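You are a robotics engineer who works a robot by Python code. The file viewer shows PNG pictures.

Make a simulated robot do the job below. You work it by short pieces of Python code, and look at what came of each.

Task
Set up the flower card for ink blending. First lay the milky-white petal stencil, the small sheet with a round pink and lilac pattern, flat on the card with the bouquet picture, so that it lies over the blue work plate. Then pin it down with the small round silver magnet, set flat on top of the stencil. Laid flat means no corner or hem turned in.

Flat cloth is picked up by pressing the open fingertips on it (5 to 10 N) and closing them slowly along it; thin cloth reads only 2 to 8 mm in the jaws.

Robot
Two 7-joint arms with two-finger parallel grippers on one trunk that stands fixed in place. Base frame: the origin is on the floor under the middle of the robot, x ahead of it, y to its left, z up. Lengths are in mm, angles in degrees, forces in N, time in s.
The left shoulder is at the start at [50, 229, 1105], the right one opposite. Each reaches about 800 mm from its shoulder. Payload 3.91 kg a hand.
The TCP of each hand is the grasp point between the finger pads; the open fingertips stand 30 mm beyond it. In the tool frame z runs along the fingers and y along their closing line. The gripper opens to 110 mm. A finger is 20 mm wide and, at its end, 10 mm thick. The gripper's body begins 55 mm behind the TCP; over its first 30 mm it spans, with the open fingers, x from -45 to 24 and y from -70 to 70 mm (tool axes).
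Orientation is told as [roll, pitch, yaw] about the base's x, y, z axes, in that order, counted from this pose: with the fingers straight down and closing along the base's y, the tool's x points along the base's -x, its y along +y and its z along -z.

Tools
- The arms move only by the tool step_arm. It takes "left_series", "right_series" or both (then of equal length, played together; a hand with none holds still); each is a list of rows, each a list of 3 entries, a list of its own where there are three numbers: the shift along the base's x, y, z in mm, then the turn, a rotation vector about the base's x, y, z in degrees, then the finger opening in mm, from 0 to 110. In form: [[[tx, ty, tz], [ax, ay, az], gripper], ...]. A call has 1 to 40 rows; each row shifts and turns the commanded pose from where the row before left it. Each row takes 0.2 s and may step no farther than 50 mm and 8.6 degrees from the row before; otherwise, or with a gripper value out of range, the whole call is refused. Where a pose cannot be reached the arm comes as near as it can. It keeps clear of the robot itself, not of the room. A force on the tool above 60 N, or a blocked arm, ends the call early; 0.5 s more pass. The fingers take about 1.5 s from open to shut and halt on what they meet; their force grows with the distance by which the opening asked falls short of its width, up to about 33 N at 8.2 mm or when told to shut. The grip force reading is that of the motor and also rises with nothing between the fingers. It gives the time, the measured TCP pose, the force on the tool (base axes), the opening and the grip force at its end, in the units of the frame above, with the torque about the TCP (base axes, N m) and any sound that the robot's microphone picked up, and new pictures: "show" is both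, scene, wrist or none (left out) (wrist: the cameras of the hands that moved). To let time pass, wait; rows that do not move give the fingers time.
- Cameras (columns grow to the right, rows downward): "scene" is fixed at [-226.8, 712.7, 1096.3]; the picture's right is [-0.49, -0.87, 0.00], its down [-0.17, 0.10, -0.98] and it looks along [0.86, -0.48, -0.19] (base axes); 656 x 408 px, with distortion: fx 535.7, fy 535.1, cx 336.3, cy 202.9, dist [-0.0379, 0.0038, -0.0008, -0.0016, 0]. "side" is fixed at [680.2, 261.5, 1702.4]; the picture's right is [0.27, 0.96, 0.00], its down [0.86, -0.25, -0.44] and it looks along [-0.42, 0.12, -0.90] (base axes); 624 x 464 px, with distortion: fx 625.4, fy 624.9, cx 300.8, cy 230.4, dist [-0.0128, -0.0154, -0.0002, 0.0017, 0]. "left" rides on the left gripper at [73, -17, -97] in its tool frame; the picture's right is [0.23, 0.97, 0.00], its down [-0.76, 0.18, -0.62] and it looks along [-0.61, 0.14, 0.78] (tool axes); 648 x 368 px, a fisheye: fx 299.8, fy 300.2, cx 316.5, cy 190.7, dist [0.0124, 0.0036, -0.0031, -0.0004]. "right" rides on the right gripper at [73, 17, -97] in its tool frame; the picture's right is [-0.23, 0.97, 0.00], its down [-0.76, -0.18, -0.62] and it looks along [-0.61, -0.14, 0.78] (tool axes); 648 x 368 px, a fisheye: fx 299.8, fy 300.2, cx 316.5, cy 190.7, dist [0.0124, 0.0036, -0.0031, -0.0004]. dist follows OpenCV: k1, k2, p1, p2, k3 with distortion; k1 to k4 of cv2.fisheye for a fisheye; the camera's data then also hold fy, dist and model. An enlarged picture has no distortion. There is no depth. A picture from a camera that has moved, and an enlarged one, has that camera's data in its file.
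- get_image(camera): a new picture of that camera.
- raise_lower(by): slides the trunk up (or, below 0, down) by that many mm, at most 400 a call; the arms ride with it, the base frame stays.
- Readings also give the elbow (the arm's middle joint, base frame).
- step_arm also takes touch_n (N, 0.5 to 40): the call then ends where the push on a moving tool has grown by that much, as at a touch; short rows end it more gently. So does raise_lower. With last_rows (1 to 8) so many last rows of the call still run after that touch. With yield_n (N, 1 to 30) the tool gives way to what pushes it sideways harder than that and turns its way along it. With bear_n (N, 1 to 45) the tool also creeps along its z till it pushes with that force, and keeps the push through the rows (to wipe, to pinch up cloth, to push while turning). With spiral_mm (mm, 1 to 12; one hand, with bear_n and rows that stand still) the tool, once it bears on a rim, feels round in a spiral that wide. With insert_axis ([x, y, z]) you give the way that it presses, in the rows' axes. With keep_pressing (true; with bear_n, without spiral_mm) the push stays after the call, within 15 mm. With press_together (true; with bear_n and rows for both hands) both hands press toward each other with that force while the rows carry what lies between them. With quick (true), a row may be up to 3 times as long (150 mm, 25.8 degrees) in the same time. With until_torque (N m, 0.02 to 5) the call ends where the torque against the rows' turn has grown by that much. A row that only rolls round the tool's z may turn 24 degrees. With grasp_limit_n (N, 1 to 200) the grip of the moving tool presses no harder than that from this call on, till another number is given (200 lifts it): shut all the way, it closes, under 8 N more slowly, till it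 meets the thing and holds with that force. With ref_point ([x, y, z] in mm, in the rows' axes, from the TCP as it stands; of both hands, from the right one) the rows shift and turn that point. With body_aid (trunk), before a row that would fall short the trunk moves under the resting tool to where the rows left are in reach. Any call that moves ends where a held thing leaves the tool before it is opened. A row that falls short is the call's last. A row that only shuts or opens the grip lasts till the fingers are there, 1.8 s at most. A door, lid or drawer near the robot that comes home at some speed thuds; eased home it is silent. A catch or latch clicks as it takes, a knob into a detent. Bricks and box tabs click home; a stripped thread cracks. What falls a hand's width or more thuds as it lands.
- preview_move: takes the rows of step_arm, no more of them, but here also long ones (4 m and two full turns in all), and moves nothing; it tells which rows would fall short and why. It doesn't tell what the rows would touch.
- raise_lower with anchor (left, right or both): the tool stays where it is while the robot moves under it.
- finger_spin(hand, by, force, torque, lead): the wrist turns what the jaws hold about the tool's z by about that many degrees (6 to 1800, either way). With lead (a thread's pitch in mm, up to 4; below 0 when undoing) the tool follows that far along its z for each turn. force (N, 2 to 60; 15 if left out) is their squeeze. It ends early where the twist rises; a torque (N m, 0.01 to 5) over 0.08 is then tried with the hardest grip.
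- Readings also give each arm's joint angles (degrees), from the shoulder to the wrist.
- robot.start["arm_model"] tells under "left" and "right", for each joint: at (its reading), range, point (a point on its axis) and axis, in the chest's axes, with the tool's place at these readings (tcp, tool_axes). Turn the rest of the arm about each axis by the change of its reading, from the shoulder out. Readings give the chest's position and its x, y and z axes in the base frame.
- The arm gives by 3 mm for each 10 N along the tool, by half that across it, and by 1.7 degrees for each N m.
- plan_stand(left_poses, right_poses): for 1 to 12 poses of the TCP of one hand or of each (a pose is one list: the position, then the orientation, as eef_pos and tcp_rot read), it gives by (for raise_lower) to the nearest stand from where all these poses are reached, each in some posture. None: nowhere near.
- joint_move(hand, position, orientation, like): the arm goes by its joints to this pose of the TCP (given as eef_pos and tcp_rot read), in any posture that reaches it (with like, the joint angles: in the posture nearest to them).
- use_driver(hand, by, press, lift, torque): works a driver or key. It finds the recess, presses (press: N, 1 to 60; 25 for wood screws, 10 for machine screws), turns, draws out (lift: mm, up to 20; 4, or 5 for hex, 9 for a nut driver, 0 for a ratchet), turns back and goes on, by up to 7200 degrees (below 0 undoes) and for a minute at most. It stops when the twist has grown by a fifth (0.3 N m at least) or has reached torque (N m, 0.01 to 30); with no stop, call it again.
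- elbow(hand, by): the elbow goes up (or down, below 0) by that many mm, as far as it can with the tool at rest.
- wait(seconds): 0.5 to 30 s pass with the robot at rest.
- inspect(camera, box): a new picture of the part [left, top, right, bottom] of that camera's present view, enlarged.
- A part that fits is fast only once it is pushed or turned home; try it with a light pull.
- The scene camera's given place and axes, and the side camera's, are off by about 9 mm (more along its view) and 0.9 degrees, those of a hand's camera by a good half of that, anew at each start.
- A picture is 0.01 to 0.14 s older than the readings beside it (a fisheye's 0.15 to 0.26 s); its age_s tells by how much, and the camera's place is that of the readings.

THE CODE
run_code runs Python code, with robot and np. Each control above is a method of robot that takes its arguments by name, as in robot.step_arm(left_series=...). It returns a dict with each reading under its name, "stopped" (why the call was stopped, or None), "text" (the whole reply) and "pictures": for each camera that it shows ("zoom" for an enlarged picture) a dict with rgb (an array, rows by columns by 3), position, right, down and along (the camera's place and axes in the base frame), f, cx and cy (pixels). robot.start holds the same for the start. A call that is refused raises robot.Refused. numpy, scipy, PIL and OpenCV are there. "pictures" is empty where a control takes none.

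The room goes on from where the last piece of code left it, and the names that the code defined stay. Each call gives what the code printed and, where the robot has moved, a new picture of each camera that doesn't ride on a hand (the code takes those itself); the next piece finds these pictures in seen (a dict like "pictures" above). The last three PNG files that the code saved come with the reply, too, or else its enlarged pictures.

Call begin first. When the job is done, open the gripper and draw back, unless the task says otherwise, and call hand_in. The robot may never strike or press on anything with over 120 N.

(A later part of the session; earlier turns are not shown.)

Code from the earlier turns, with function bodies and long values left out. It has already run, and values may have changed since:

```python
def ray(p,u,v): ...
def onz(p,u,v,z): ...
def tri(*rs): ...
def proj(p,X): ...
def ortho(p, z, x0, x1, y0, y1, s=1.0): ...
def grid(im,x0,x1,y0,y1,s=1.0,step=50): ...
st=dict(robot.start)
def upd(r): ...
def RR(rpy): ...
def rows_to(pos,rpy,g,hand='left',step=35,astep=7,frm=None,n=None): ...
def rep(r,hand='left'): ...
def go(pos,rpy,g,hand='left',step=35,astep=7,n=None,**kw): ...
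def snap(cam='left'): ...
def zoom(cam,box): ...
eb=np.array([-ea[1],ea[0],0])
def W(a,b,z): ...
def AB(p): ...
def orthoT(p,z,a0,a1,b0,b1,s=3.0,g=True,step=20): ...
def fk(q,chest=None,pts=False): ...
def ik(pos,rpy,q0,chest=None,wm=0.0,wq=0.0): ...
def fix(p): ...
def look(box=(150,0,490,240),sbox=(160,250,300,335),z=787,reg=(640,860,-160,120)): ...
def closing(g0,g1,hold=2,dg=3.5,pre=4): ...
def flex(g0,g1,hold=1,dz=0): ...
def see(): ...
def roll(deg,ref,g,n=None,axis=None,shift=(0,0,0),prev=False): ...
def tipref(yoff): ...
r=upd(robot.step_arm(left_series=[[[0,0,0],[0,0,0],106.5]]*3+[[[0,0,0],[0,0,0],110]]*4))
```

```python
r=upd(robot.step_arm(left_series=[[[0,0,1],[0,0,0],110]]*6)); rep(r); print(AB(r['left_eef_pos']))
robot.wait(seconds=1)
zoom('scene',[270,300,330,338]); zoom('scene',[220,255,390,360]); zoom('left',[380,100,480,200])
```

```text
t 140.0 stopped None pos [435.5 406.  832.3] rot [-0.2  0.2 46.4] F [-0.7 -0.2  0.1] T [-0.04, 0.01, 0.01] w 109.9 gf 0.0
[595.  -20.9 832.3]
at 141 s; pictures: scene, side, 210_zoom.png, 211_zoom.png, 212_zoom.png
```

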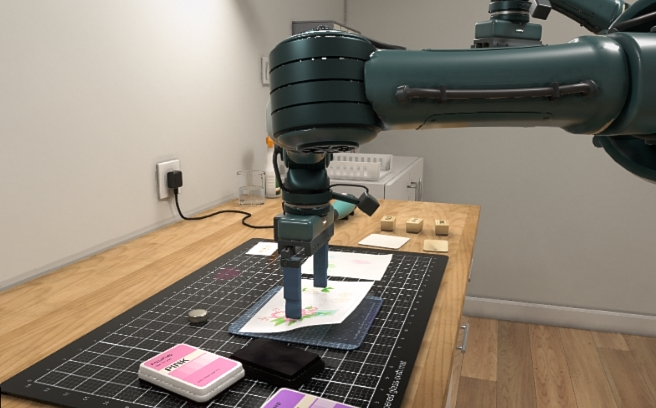

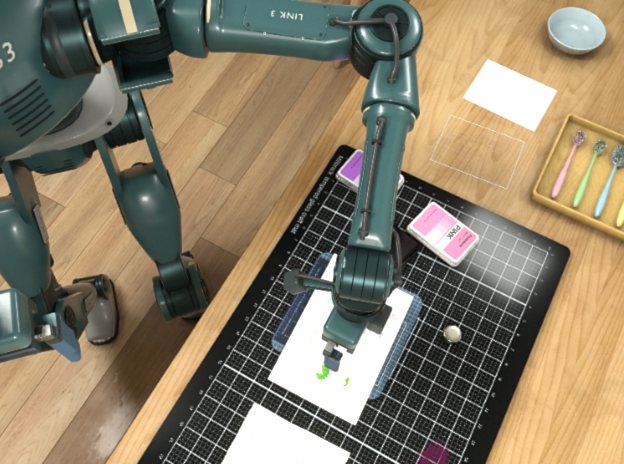

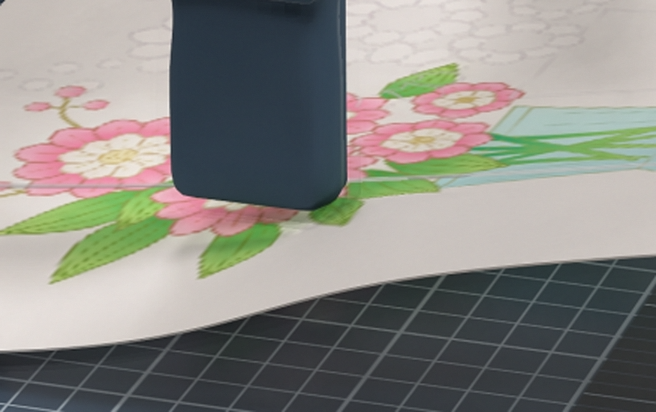

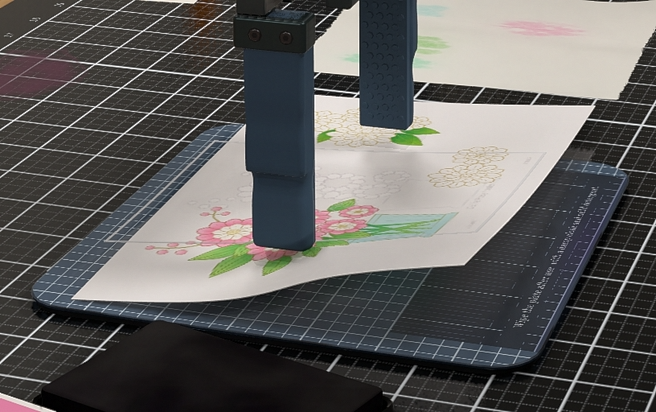

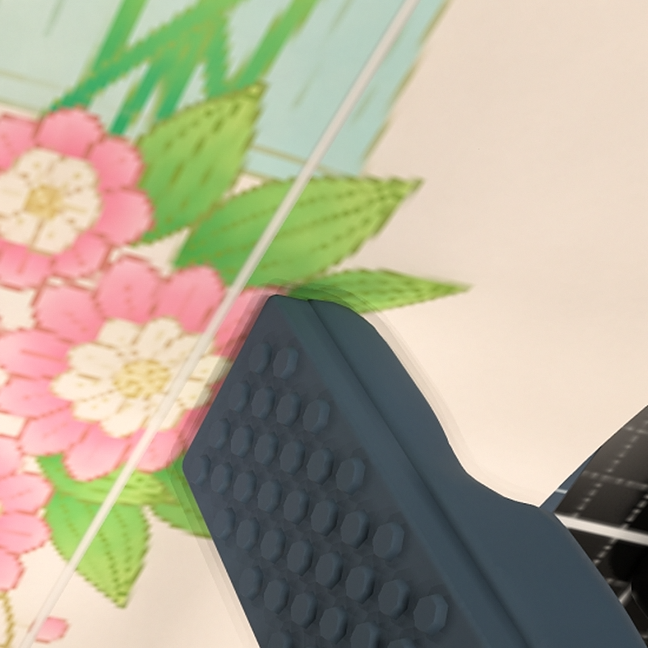

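```python
flex(110,89,hold=1)
robot.wait(seconds=0.5)
zoom('scene',[280,265,360,315]); zoom('scene',[220,255,390,360]); zoom('left',[130,0,510,260])
```

```text
t 142.6 stopped None pos [428.6 413.3 831.8] rot [-0.3  0.1 46.5] F [ 0.3  0.4 -0.2] T [0.0, -0.04, 0.05] w 88.8 gf 0.0
[595.3 -10.8 831.8]
at 143 s; pictures: scene, side, 216_zoom.png, 217_zoom.png, 218_zoom.png
```

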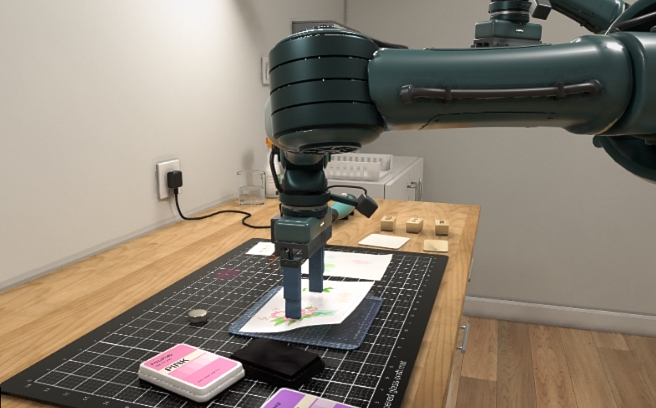

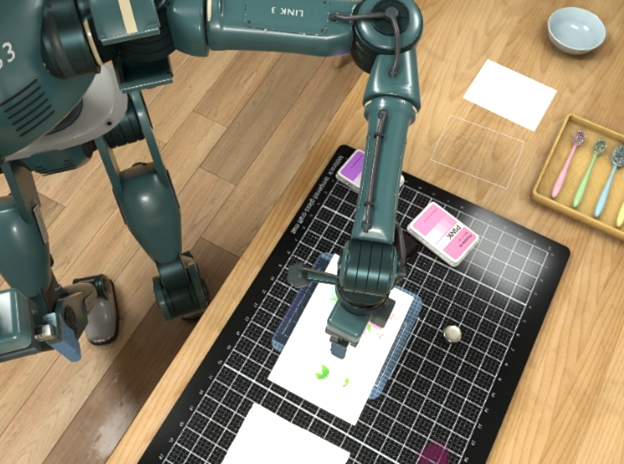

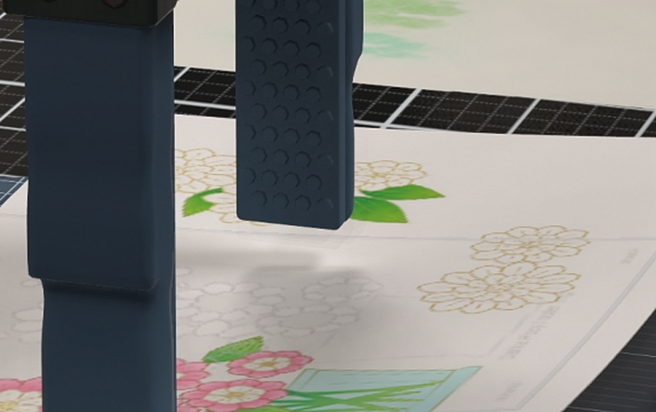

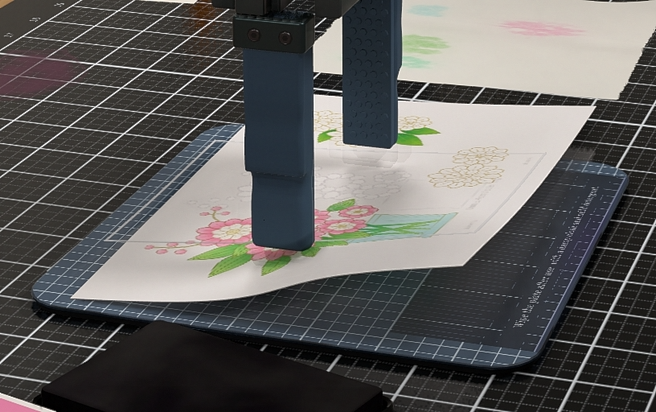

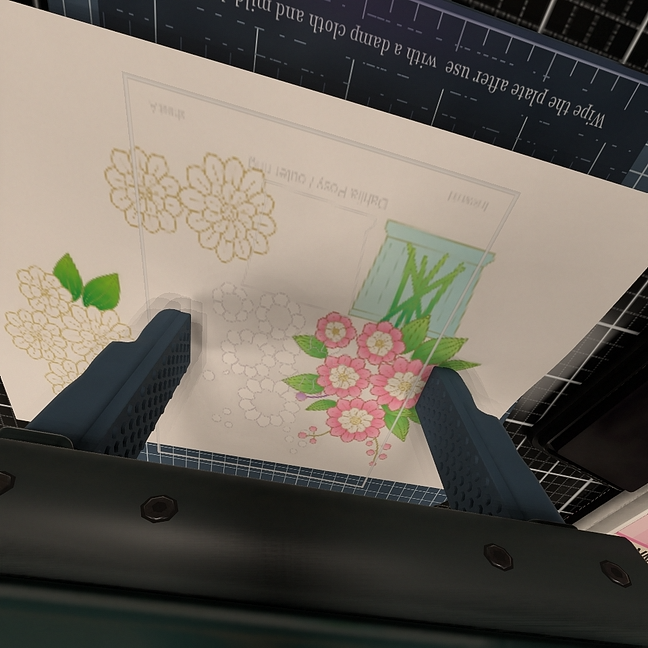

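```python
flex(89,56,hold=1)
roll(3.8,tipref(28),56,n=3)
def meanF(s=0.8):
    r=upd(robot.wait(seconds=s)); print(AB(r['left_eef_pos']),'F',AB(r['left_mean force']).round(2).tolist()); return np.array(r['left_mean force'])
meanF()
r=upd(robot.step_arm(left_series=[[[0,0,-0.5],[0,0,0],56]]*8,touch_n=1.5)); rep(r)
meanF()
zoom('scene',[275,280,355,330]); zoom('scene',[220,255,390,360]); zoom('left',[130,0,510,260])
```

```text
t 145.4 stopped None pos [417.9 424.4 830.5] rot [ 0.   0.  46.5] F [ 0.5  0.3 -1.4] T [0.02, 0.01, 0.0] w 56.0 gf 0.1
[595.6   4.6 830.5]
t 146.3 stopped None pos [419.2 424.2 830.4] rot [ 3.8  0.  46.4] F [-0.3 -0.4 -0.2] T [0.01, 0.01, -0.01] w 56.0 gf 0.1
[596.4   3.5 830.4] [86.1, 73.5, -100.8, 98.2, 85.5, -79.4, 71.8]
[596.3   3.7 830.1] F [0.08, 0.17, 0.25]
t 148.9 stopped None pos [418.4 423.9 826.3] rot [ 3.8 -0.1 46.4] F [ 0.3 -0.2  0.1] T [-0.02, 0.02, 0.01] w 56.0 gf 0.0
[595.5   3.9 826.3] F [-0.3, -0.1, -0.17]
at 150 s; pictures: scene, side, 225_zoom.png, 226_zoom.png, 227_zoom.png
```

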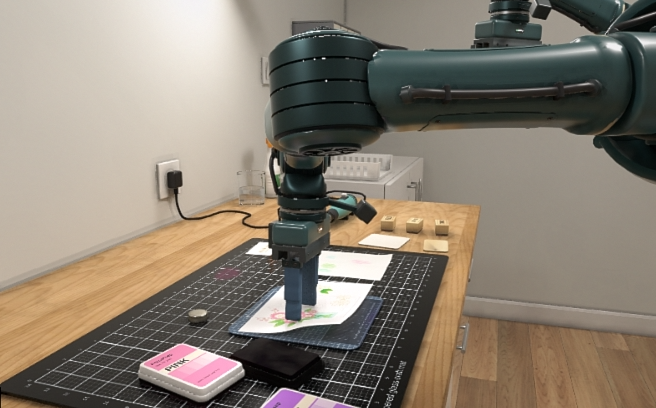

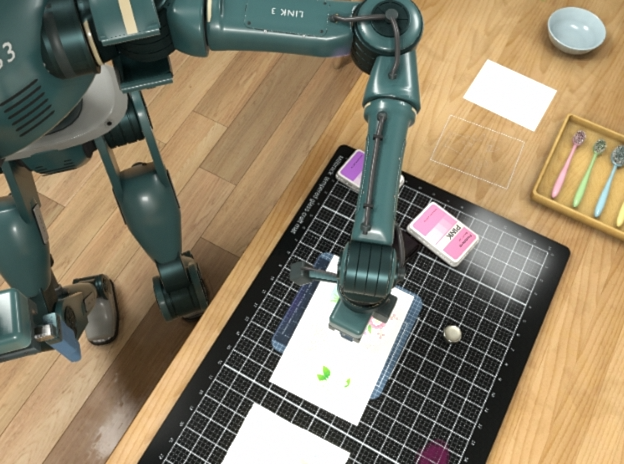

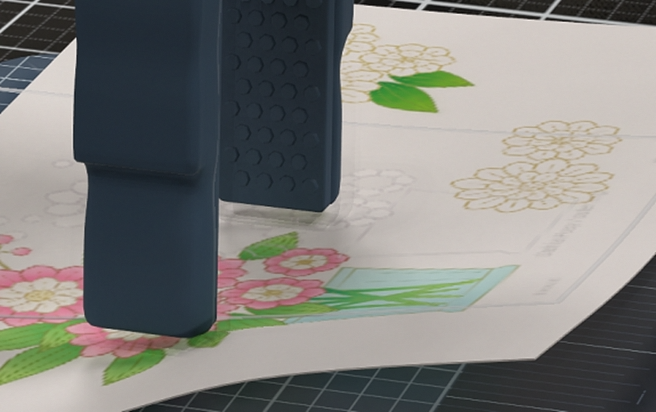

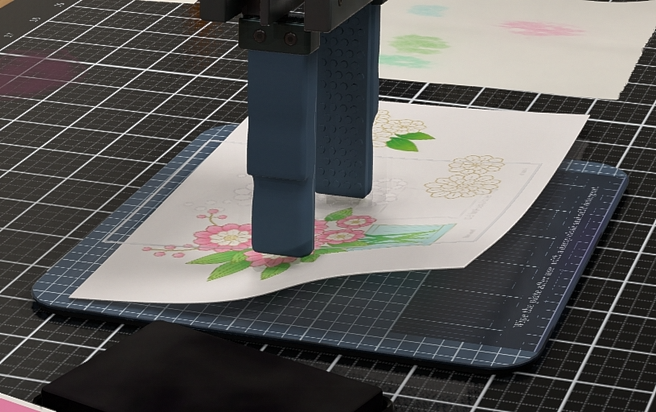

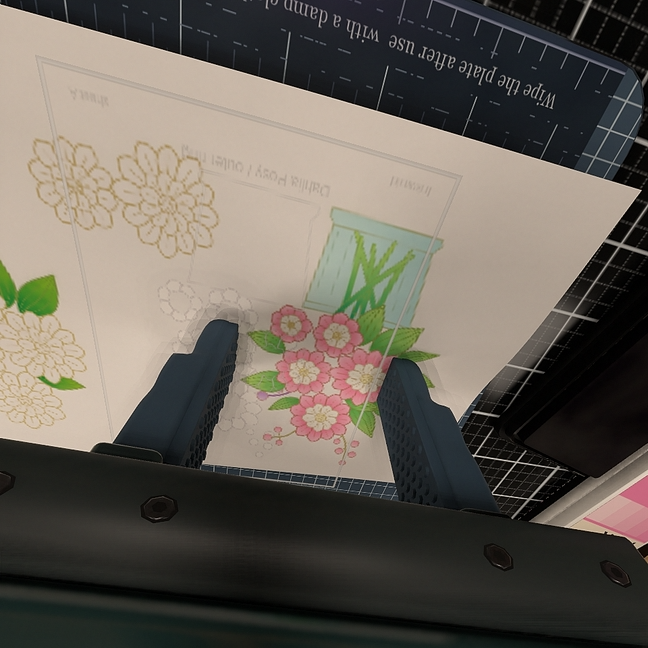

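```python
for i in range(8):
    r=upd(robot.step_arm(left_series=[[[0,0,-0.5],[0,0,0],56]]))
    F=meanF(1.0)
    if F[2]>1.2: break
zoom('scene',[275,280,355,330]); zoom('scene',[220,255,390,360]); zoom('left',[130,0,510,260])
```

```text
[595.1   4.4 824.6] F [-0.01, -0.1, 0.2]
[595.1   4.4 824.6] F [-0.06, 0.16, 0.23]
[595.8   2.7 824.1] F [-0.19, 0.18, 0.2]
[595.8   2.8 824.1] F [-0.04, -0.42, 0.3]
[596.3   4.7 824.6] F [-0.21, 0.21, 0.9]
[596.3   4.7 824.6] F [-0.02, -0.37, 1.12]
[596.2   4.7 824.5] F [0.26, 0.43, 1.94]
at 159 s; pictures: scene, side, 243_zoom.png, 244_zoom.png, 245_zoom.png
```

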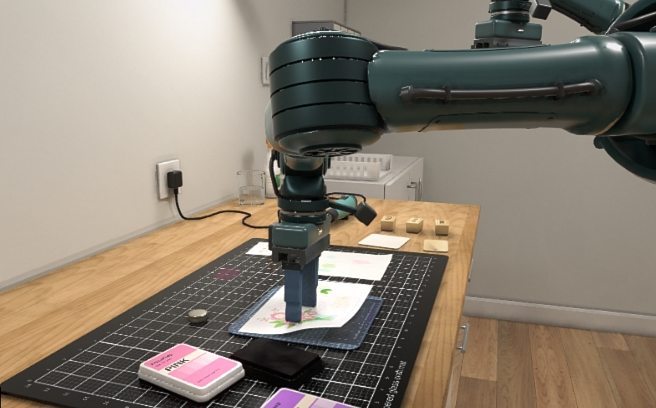

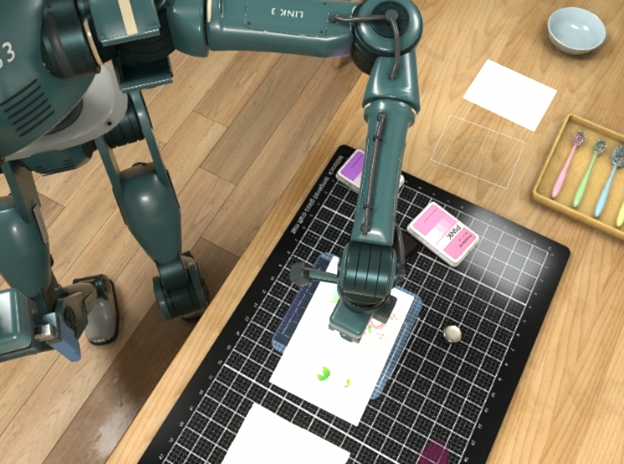

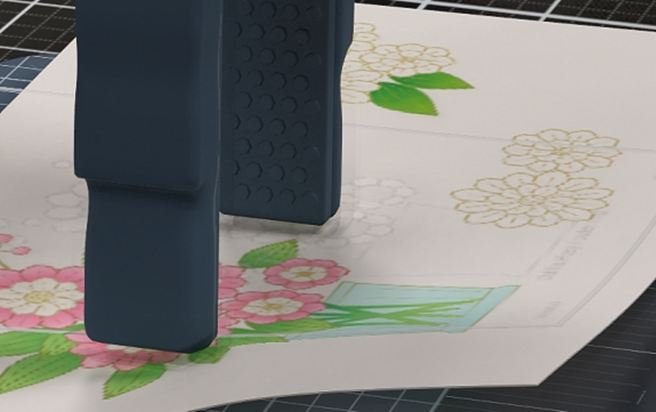

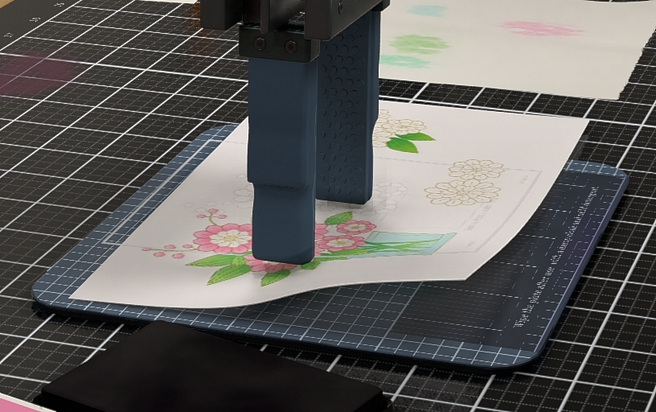

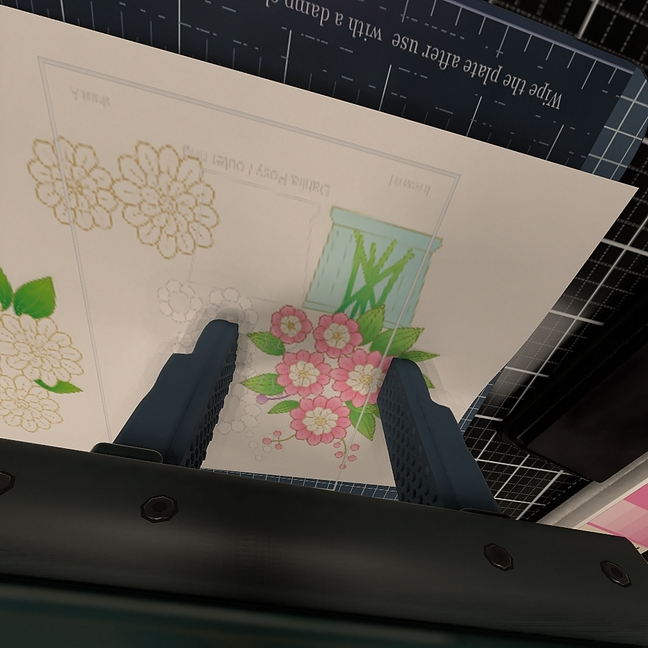

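```python
def spread(g0,g1,hold=2,**kw):
    ty=RR(st['left_tcp_rot']).as_matrix()@np.array([0,1.,0])
    n=max(1,int(abs(g0-g1)//3.4)); rows=[]; gp=g0
    for g in np.linspace(g0,g1,n+1)[1:]:
        d=ty*(g-gp)/2; gp=g
        rows.append([list(map(float,d)),[0,0,0],float(g)])
        rows+=[[[0,0,0],[0,0,0],float(g)]]*(hold-1)
    r=upd(robot.step_arm(left_series=rows,**kw)); rep(r); return r
spread(56,70); meanF()
def see2():
    zoom('scene',[265,285,345,335]); zoom('scene',[220,255,390,360]); zoom('left',[130,0,510,260])
see2()
```

```text
t 161.2 stopped None pos [413.  429.1 823.5] rot [ 3.7  0.1 46.3] F [0.5 0.  2.9] T [-0.08, -0.11, 0.03] w 69.2 gf 0.0
[595.4  11.5 823.5] F [0.18, -0.13, 2.59]
at 162 s; pictures: scene, side, 249_zoom.png, 250_zoom.png, 251_zoom.png
```

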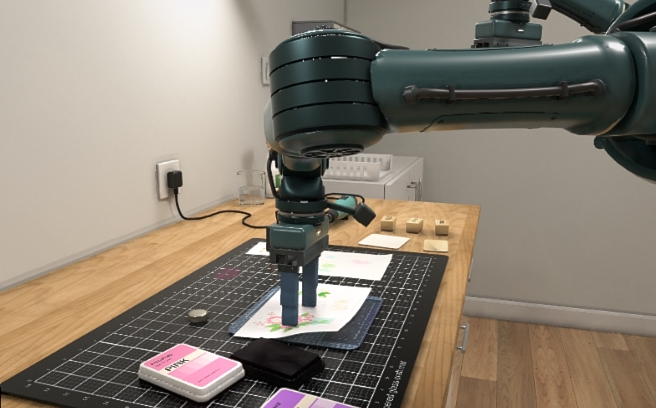

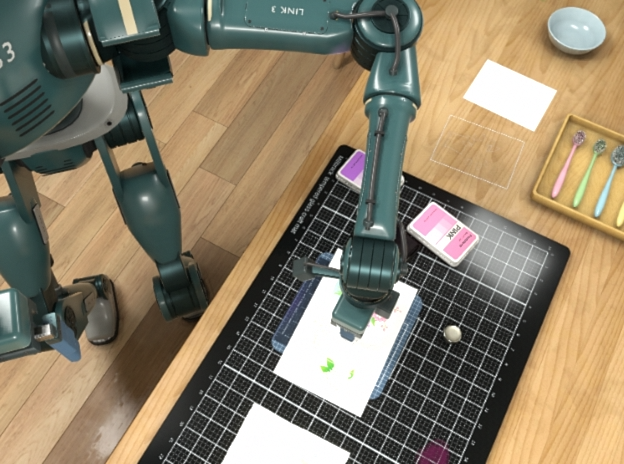

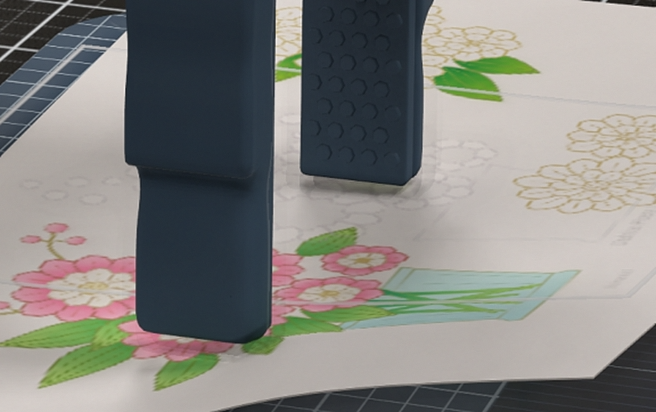

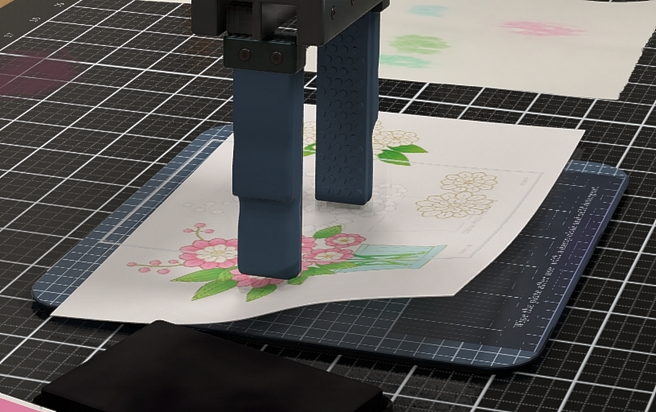

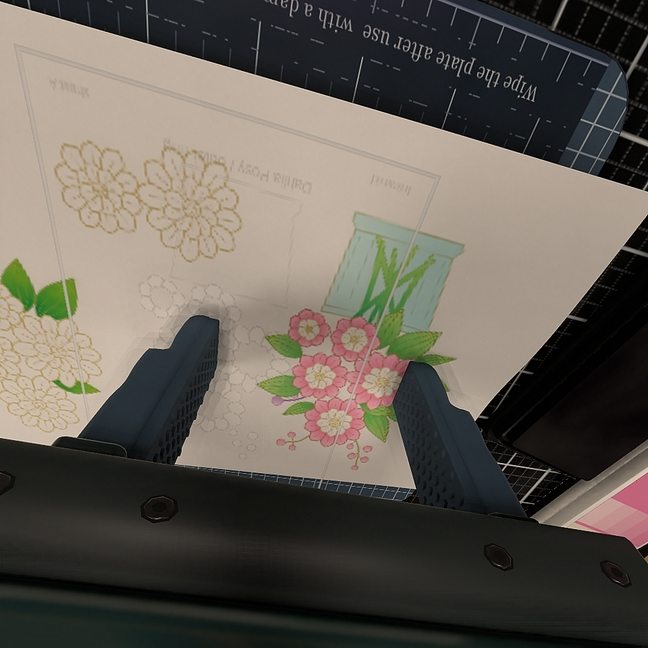

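```python
spread(70,49); meanF()
for i in range(8):
    r=upd(robot.step_arm(left_series=[[[0,0,-0.6],[0,0,0],49]]))
    F=meanF(0.6)
    if F[2]>5.5: break
Pa=snap()
spread(49,63); meanF()
see2()
```

```text
t 164.5 stopped None pos [419.5 420.2 822.7] rot [ 3.4  0.2 46.4] F [ 0.2 -0.2  2.4] T [-0.11, -0.06, 0.02] w 49.7 gf 1.5
[593.8   0.5 822.7] F [-0.03, 0.69, 2.91]
[593.8   0.5 822.7] F [-0.3, 0.98, 3.01]
[593.8   0.1 822.7] F [0.59, 0.95, 5.38]
[595.3   1.8 823.5] F [-0.2, 1.39, 6.52]
t 169.7 stopped None pos [415.3 426.4 823.2] rot [ 3.3  0.  46.2] F [0.6 0.6 4.4] T [-0.13, -0.19, -0.02] w 62.0 gf 0.0
[595.2   7.8 823.2] F [-0.2, -0.72, 4.77]
at 171 s; pictures: scene, side, 264_zoom.png, 265_zoom.png, 266_zoom.png
```

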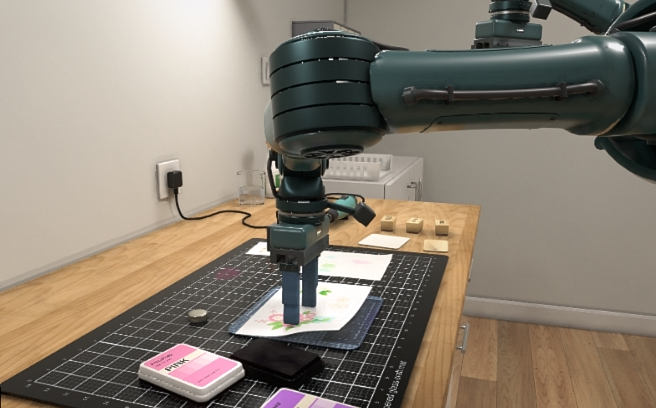

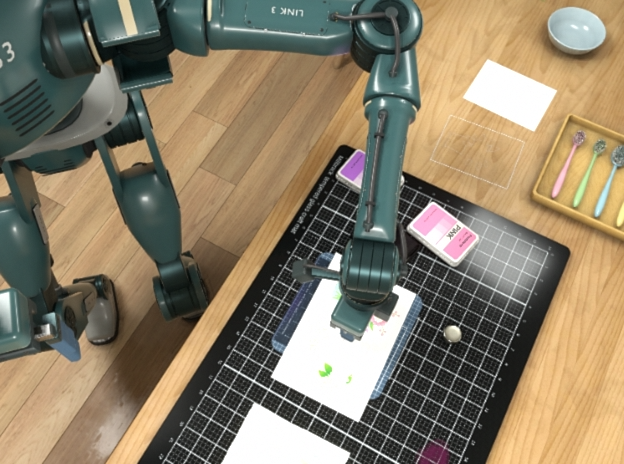

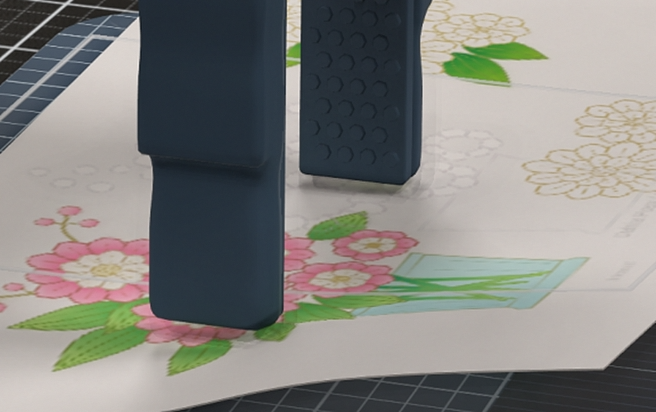

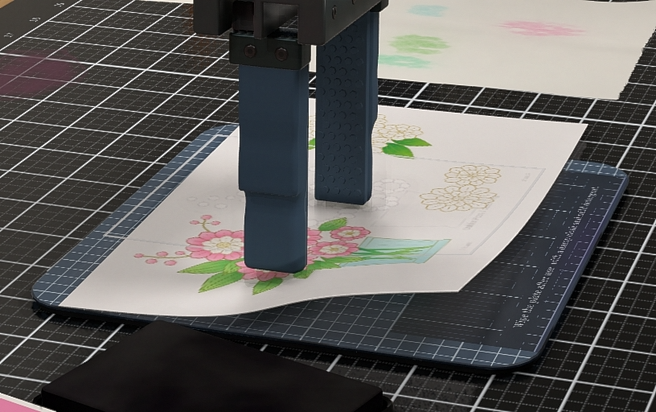

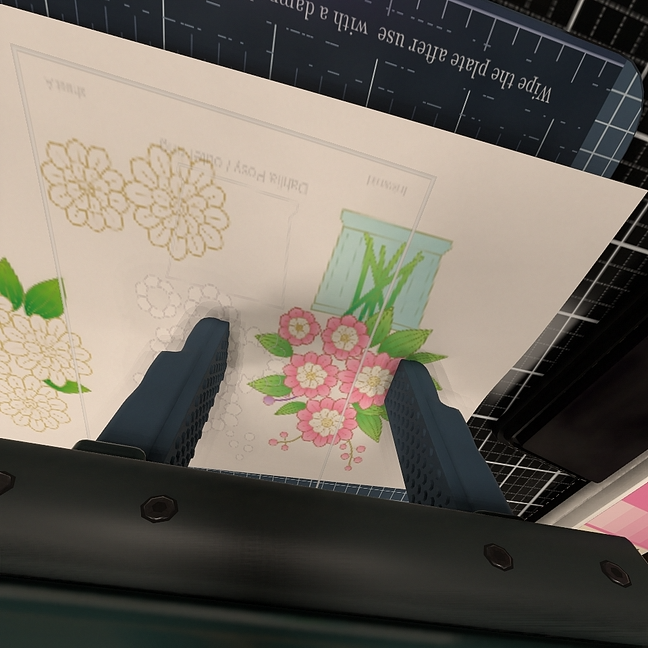

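```python
r=upd(robot.step_arm(left_series=[[[0,0,0.6],[0,0,0],63]]*2)); meanF()
spread(63,54); meanF()
r=upd(robot.step_arm(left_series=[[[0,0,1],[0,0,0],54]]*9)); meanF()
zoom('scene',[265,280,345,330]); zoom('scene',[220,255,390,360]); zoom('left',[130,0,510,260])
```

```text
[595.9   7.2 822.3] F [0.0, -0.76, 3.54]
t 172.9 stopped None pos [419.2 422.5 823.9] rot [ 3.5 -0.3 46.3] F [-0.5  0.4  2.9] T [-0.07, -0.04, -0.02] w 54.7 gf 0.9
[595.2   2.3 823.9] F [-0.21, 0.31, 3.23]
[596.4   4.1 830.9] F [-0.32, 0.3, -0.05]
at 177 s; pictures: scene, side, 274_zoom.png, 275_zoom.png, 276_zoom.png
```

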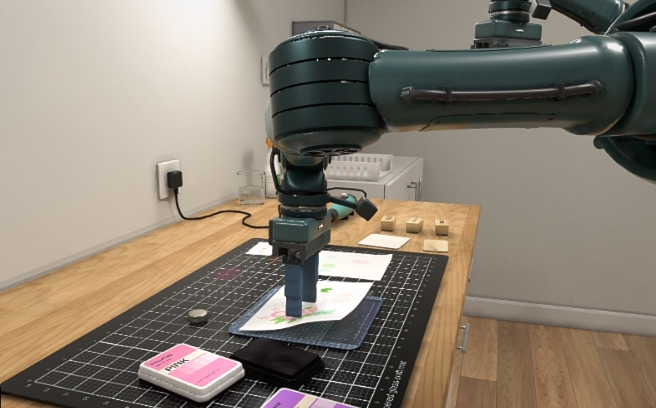

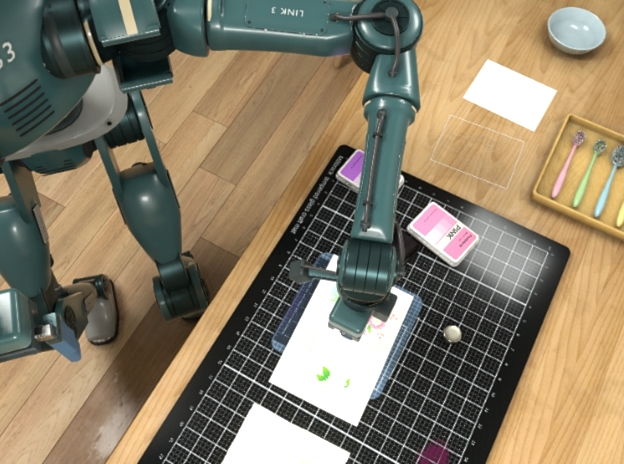

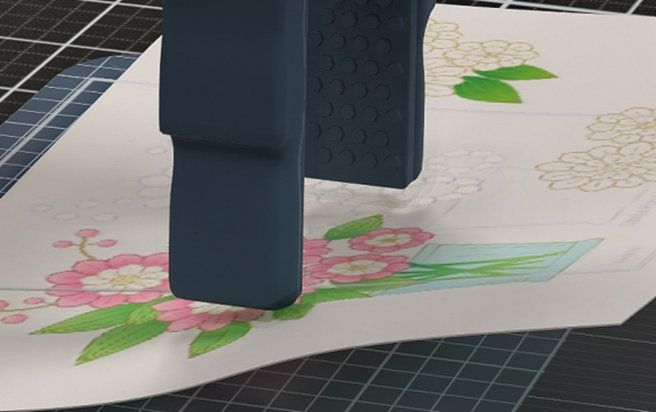

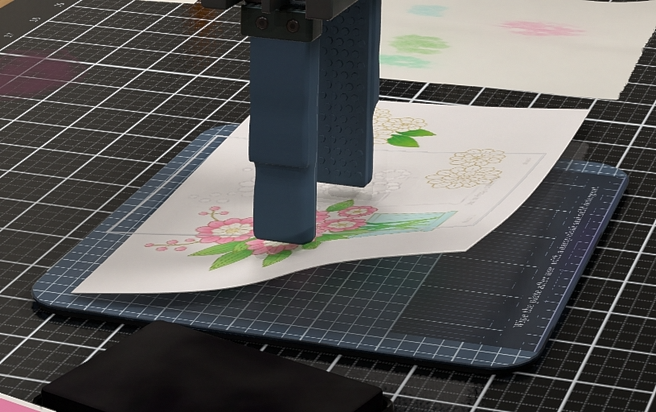

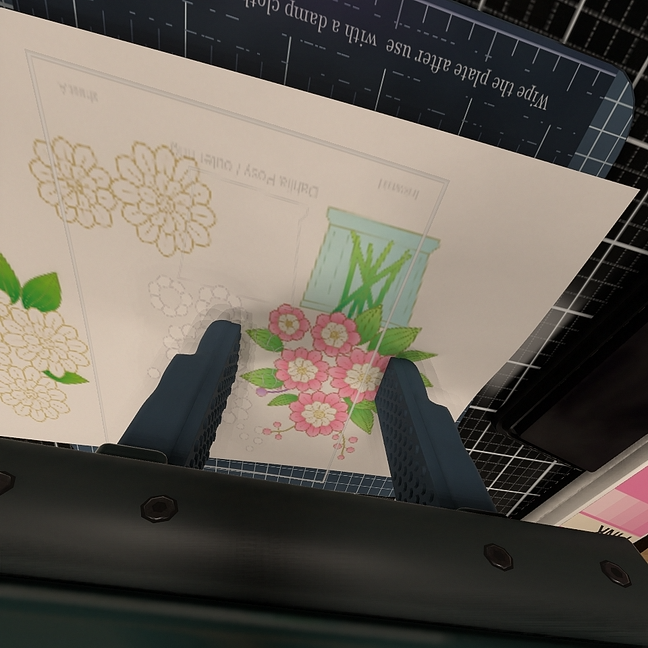

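```python
roll(-3.6,tipref(27),54,n=3)
p=AB(st['left_eef_pos']); 
r=upd(robot.step_arm(left_series=[[[0,0,float(826-p[2])/6],[0,0,0],54]]*6)); meanF()
def farref(y): return RR(st['left_tcp_rot']).as_matrix()@np.array([10,y,-30.])
roll(40,farref(0),54,axis=eb,prev=True)
roll(20,farref(0),54,axis=eb,n=10); meanF()
zoom('scene',[265,280,345,330]); zoom('scene',[220,255,390,360]); zoom('left',[130,0,510,260])
```

```text
t 177.5 stopped None pos [417.7 425.2 832.5] rot [ 0.4  0.1 46.4] F [0.9 0.1 0.4] T [0.02, -0.03, 0.01] w 53.8 gf 0.0
[596.    5.3 832.5] [84.8, 75.8, -98.8, 99.4, 86.3, -76.9, 70.5]
[595.2   4.6 826.5] F [-0.11, 0.11, 0.37]
every row is in reach
t 182.1 stopped None pos [424.5 432.2 827.8] rot [ 0.5 19.8 46. ] F [ 0.3 -0.3  0.6] T [0.04, -0.01, -0.02] w 53.8 gf 0.0
[605.8   5.4 827.8] [83.2, 68.0, -99.2, 78.2, 106.8, -86.0, 53.6]
[605.6   5.5 827.7] F [-0.27, 0.31, 0.08]
at 183 s; pictures: scene, side, 284_zoom.png, 285_zoom.png, 286_zoom.png
```

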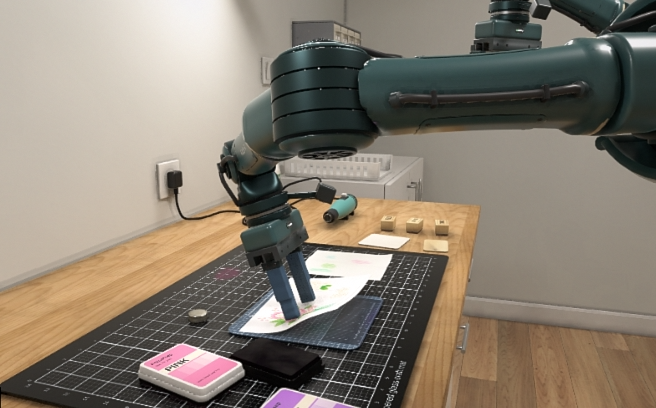

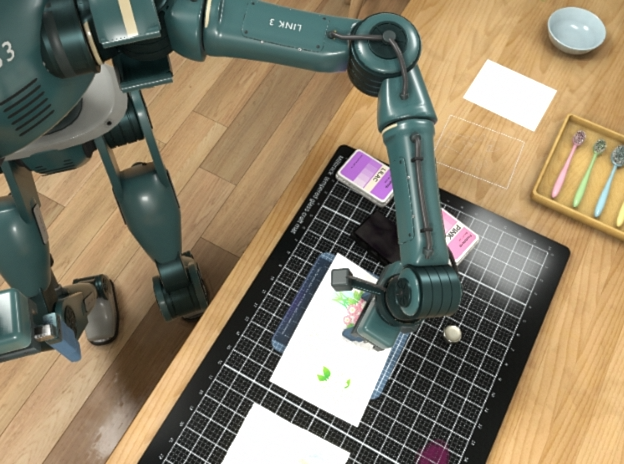

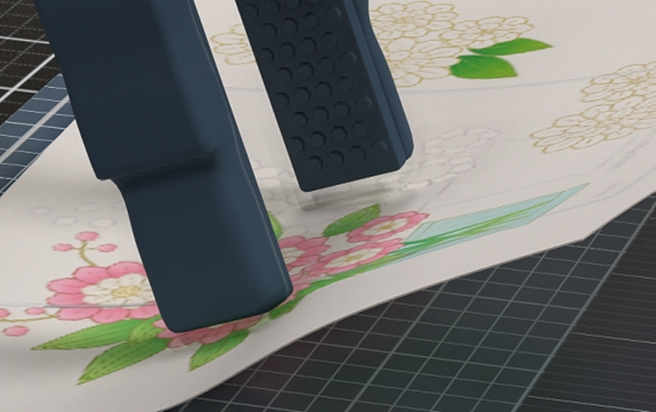

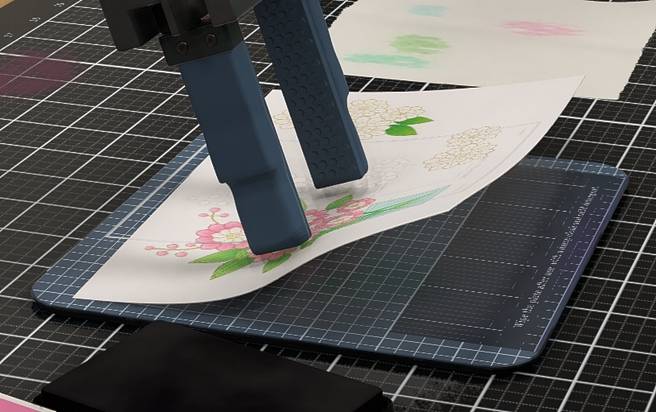

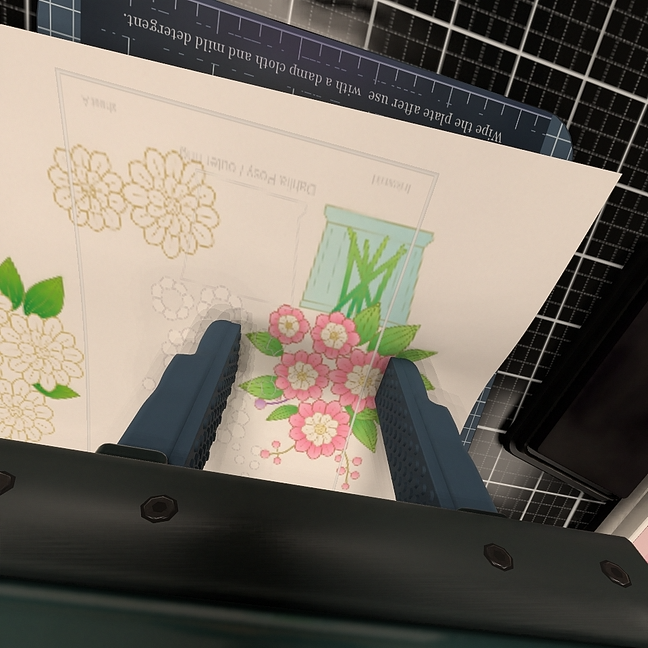

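```python
roll(-20,farref(0),54,axis=eb,n=10); meanF()
def nearref(y): return RR(st['left_tcp_rot']).as_matrix()@np.array([-10,y,-30.])
roll(-22,nearref(0),54,axis=eb,prev=True)
roll(-22,nearref(0),54,axis=eb,n=11); meanF()
print(AB(np.array(st['left_eef_pos'])+nearref(27)),AB(np.array(st['left_eef_pos'])+nearref(-27)))
zoom('scene',[265,285,345,335]); zoom('scene',[220,255,390,360]); zoom('left',[130,0,510,260])
```

```text
t 185.3 stopped None pos [417.  426.2 826. ] rot [ 0.2  0.1 46.1] F [ 0.4 -0.8 -0.6] T [0.0, 0.02, -0.01] w 53.8 gf 0.0
[596.2   6.5 826. ] [84.6, 75.5, -100.0, 98.9, 86.3, -75.3, 70.2]
[596.2   6.  826.3] F [0.11, -0.03, -0.1]
every row is in reach
t 188.8 stopped None pos [410.4 415.3 827.5] rot [ -0.3 -21.8  46.3] F [0.  0.7 0.2] T [0.01, 0.02, -0.02] w 53.8 gf 0.0
[583.9   3.5 827.5] [82.4, 79.5, -101.9, 116.8, 56.9, -72.6, 91.9]
[583.5   4.8 826.8] F [-0.13, -0.28, 0.0]
[584.8  31.7 795.1] [585.9 -22.3 795.4]
at 190 s; pictures: scene, side, 293_zoom.png, 294_zoom.png, 295_zoom.png
```

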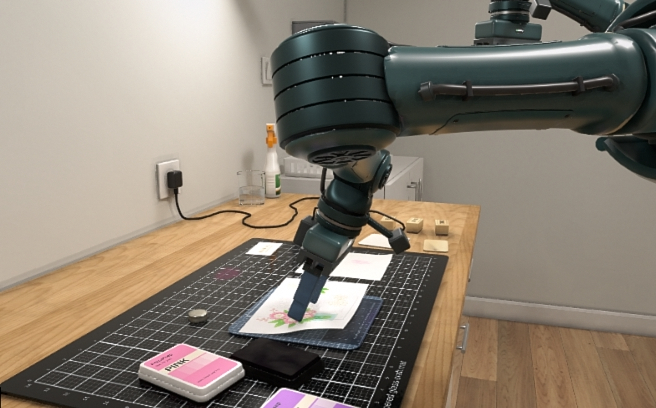

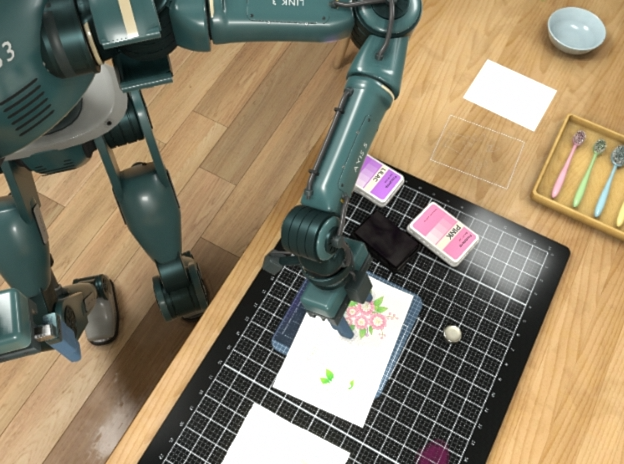

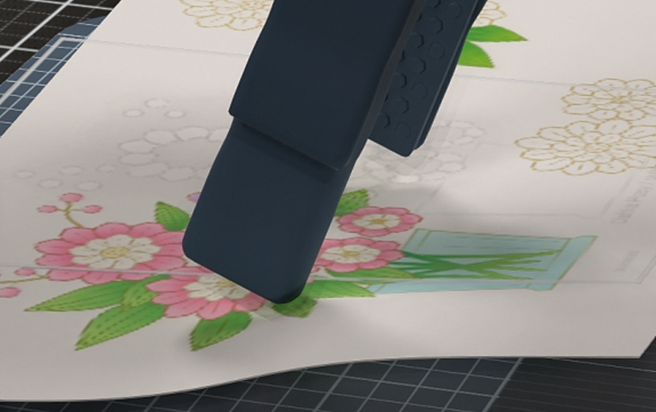

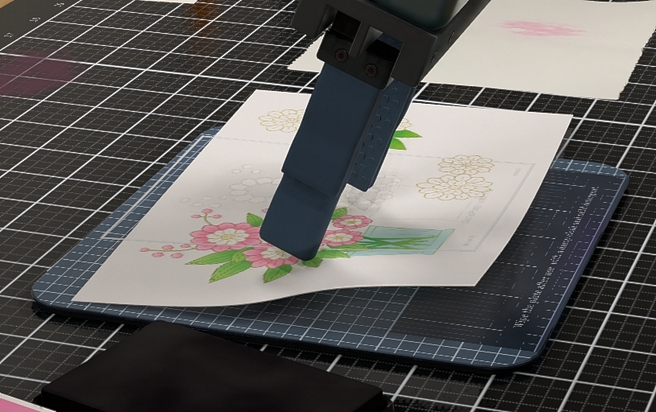

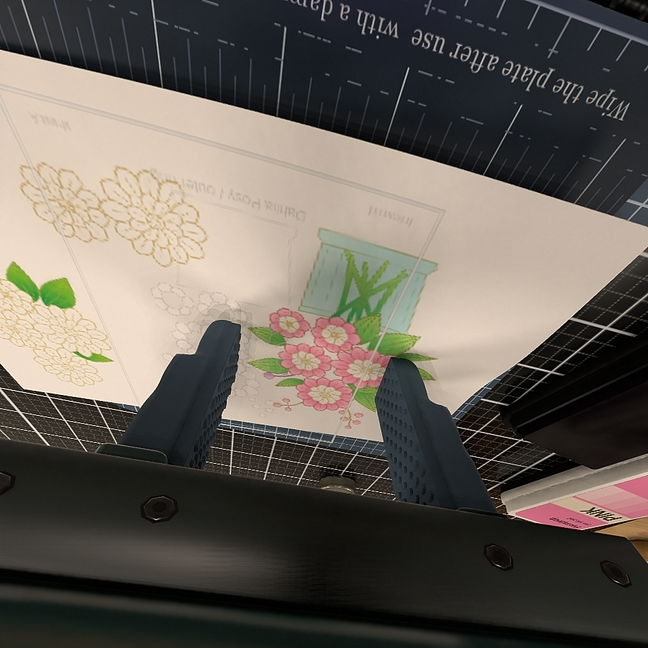

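```python
for i in range(14):
    r=upd(robot.step_arm(left_series=[[[0,0,-0.5],[0,0,0],54]]))
    F=meanF(0.7)
    if F[2]>2.5: break
print(AB(np.array(st['left_eef_pos'])+nearref(27)),AB(np.array(st['left_eef_pos'])+nearref(-27)),st['left_ft_torque'])
za=zoom('scene',[265,285,345,335])
spread(54,65); meanF()
zoom('scene',[265,285,345,335]); zoom('left',[130,0,510,260])
```

```text
[583.    4.2 826.8] F [-0.27, -0.2, 0.17]
[583.1   4.1 826.9] F [0.03, 0.06, 0.19]
[582.6   4.2 827.1] F [-0.28, -0.16, 0.01]
[582.7   4.1 827.1] F [-0.05, 0.11, 0.06]
[583.    5.4 825. ] F [-0.21, -0.38, 0.41]
[583.1   5.4 825. ] F [-0.01, -0.4, 0.05]
[582.4   5.7 824.1] F [-0.06, 0.12, -0.16]
[582.4   5.7 824.2] F [-0.25, 0.23, 0.56]
[583.5   6.5 823.9] F [0.2, 0.31, 0.84]
[583.4   6.4 823.9] F [-0.1, 0.08, 0.38]
[583.4   6.5 823.6] F [-0.36, -0.04, 1.78]
[582.3   5.6 823.5] F [0.04, 0.23, 2.79]
[583.6  32.5 791.8] [584.6 -21.5 792. ] [0.08, 0.09, -0.03]
t 203.9 stopped None pos [405.5 417.9 824.1] rot [ -0.2 -22.2  46. ] F [ 1.2 -1.1  2.9] T [0.1, 0.07, 0.0] w 64.8 gf 0.1
[582.2   8.8 824.1] F [0.0, -0.68, 3.18]
at 205 s; pictures: scene, side, 321_zoom.png, 324_zoom.png, 325_zoom.png
```

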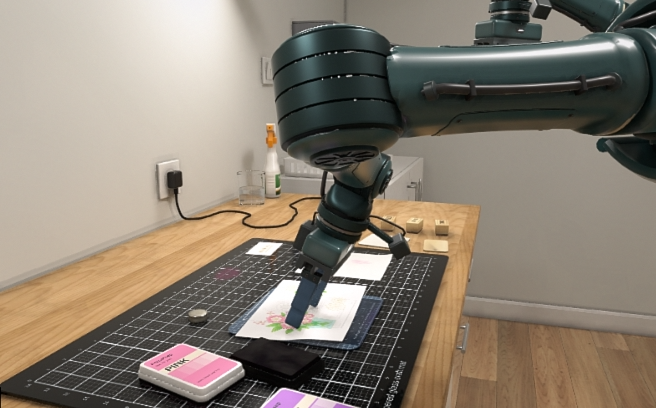

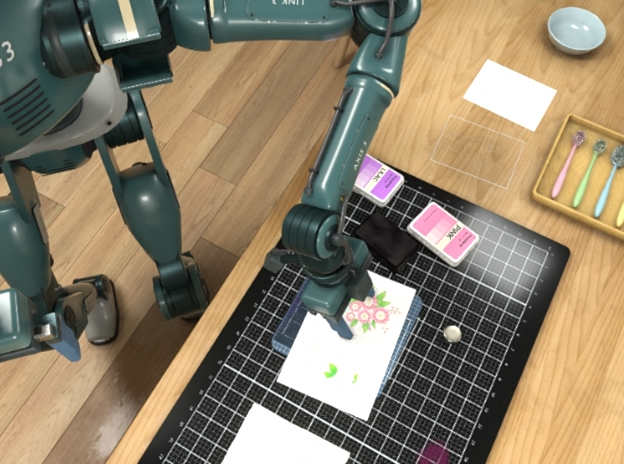

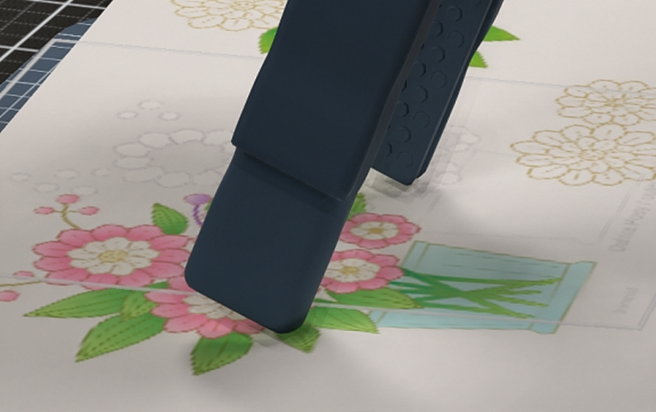

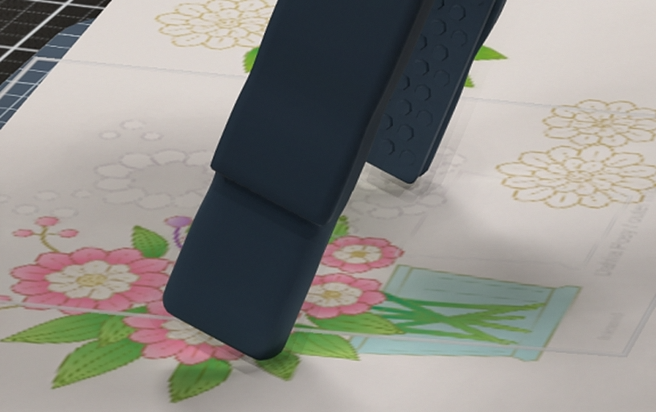

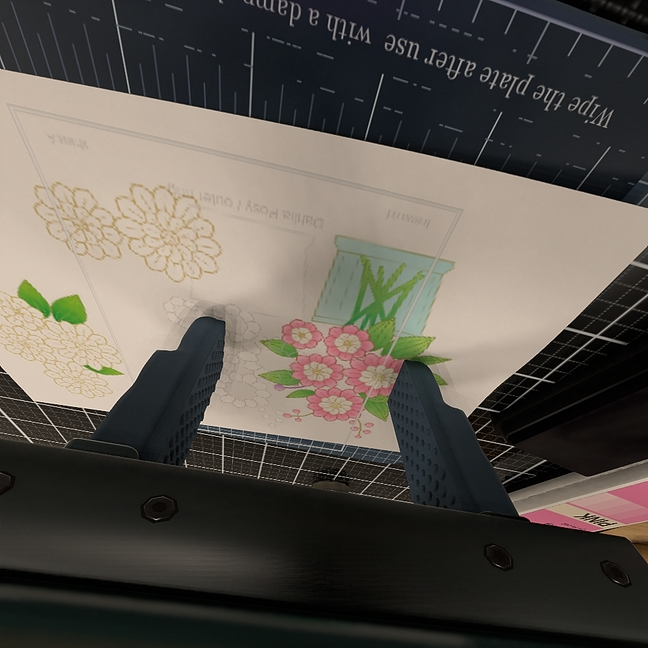

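```python
def meanFT(s=0.8,n=3):
    T=[];F=[]
    for i in range(n):
        r=upd(robot.wait(seconds=0.5)); T.append(r['left_ft_torque']); F.append(r['left_mean force'])
    T=np.mean(T,0);F=np.mean(F,0)
    print(AB(r['left_eef_pos']),'F',AB(F).round(2).tolist(),'T',AB(T).round(3).tolist(),'w',r['left_width']); return F
r=upd(robot.step_arm(left_series=[[[0,0,1],[0,0,0],65]]*4)); meanF()
spread(65,54)
roll(3,nearref(-32),54,n=3); meanF()
for i in range(14):
    r=upd(robot.step_arm(left_series=[[[0,0,-0.5],[0,0,0],54]]))
    F=meanF(0.6)
    if F[2]>2.8: break
meanFT()
za=zoom('scene',[265,285,345,335])
spread(54,65); meanFT()
zoom('scene',[265,285,345,335]); zoom('left',[130,0,510,260])
```

```text
[584.8   9.8 824.6] F [0.04, 0.22, 0.27]
t 207.9 stopped None pos [407.4 416.1 826.2] rot [ -0.4 -22.   46.4] F [ 0.1  0.2 -0.1] T [0.0, -0.02, -0.01] w 53.9 gf 0.1
t 208.9 stopped None pos [410.5 416.1 827.3] rot [  3. -22.  45.] F [ 0.4  0.4 -0.6] T [-0.01, -0.03, -0.03] w 53.9 gf 0.0
[584.5   4.  827.3] [82.1, 77.6, -101.3, 115.8, 57.1, -76.0, 91.5]
[584.4   3.7 827.4] F [0.4, -0.27, 0.07]
[584.3   3.7 827.3] F [-0.17, 0.06, -0.12]
[585.    3.  826.6] F [0.24, 0.13, -0.18]
[585.    3.  826.6] F [0.33, -0.16, -0.11]
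[584.    4.3 827. ] F [0.11, 0.04, -0.18]
[582.3   3.5 825.3] F [0.35, 0.06, -0.05]
[583.    3.6 824.8] F [-0.13, 0.18, 0.1]
[583.    3.6 824.9] F [0.33, 0.19, 0.0]
[583.4   3.6 824.6] F [-0.08, 0.24, 2.17]
[583.6   3.6 824.6] F [-0.41, 0.25, 2.7]
[583.4   3.5 824.5] F [-0.25, 0.59, 4.77]
[583.5   3.4 824.5] F [-0.35, 0.7, 4.37] T [-0.132, -0.033, -0.01] w 53.9
t 222.2 stopped None pos [407.4 417.9 823.5] rot [  2.4 -22.2  45. ] F [ 1.2 -0.5  4.6] T [-0.14, -0.13, 0.0] w 64.1 gf 0.0
[583.6   7.6 823.5] F [-0.09, -0.87, 3.99] T [-0.156, -0.0, 0.003] w 64.1
at 224 s; pictures: scene, side, 355_zoom.png, 360_zoom.png, 361_zoom.png
```

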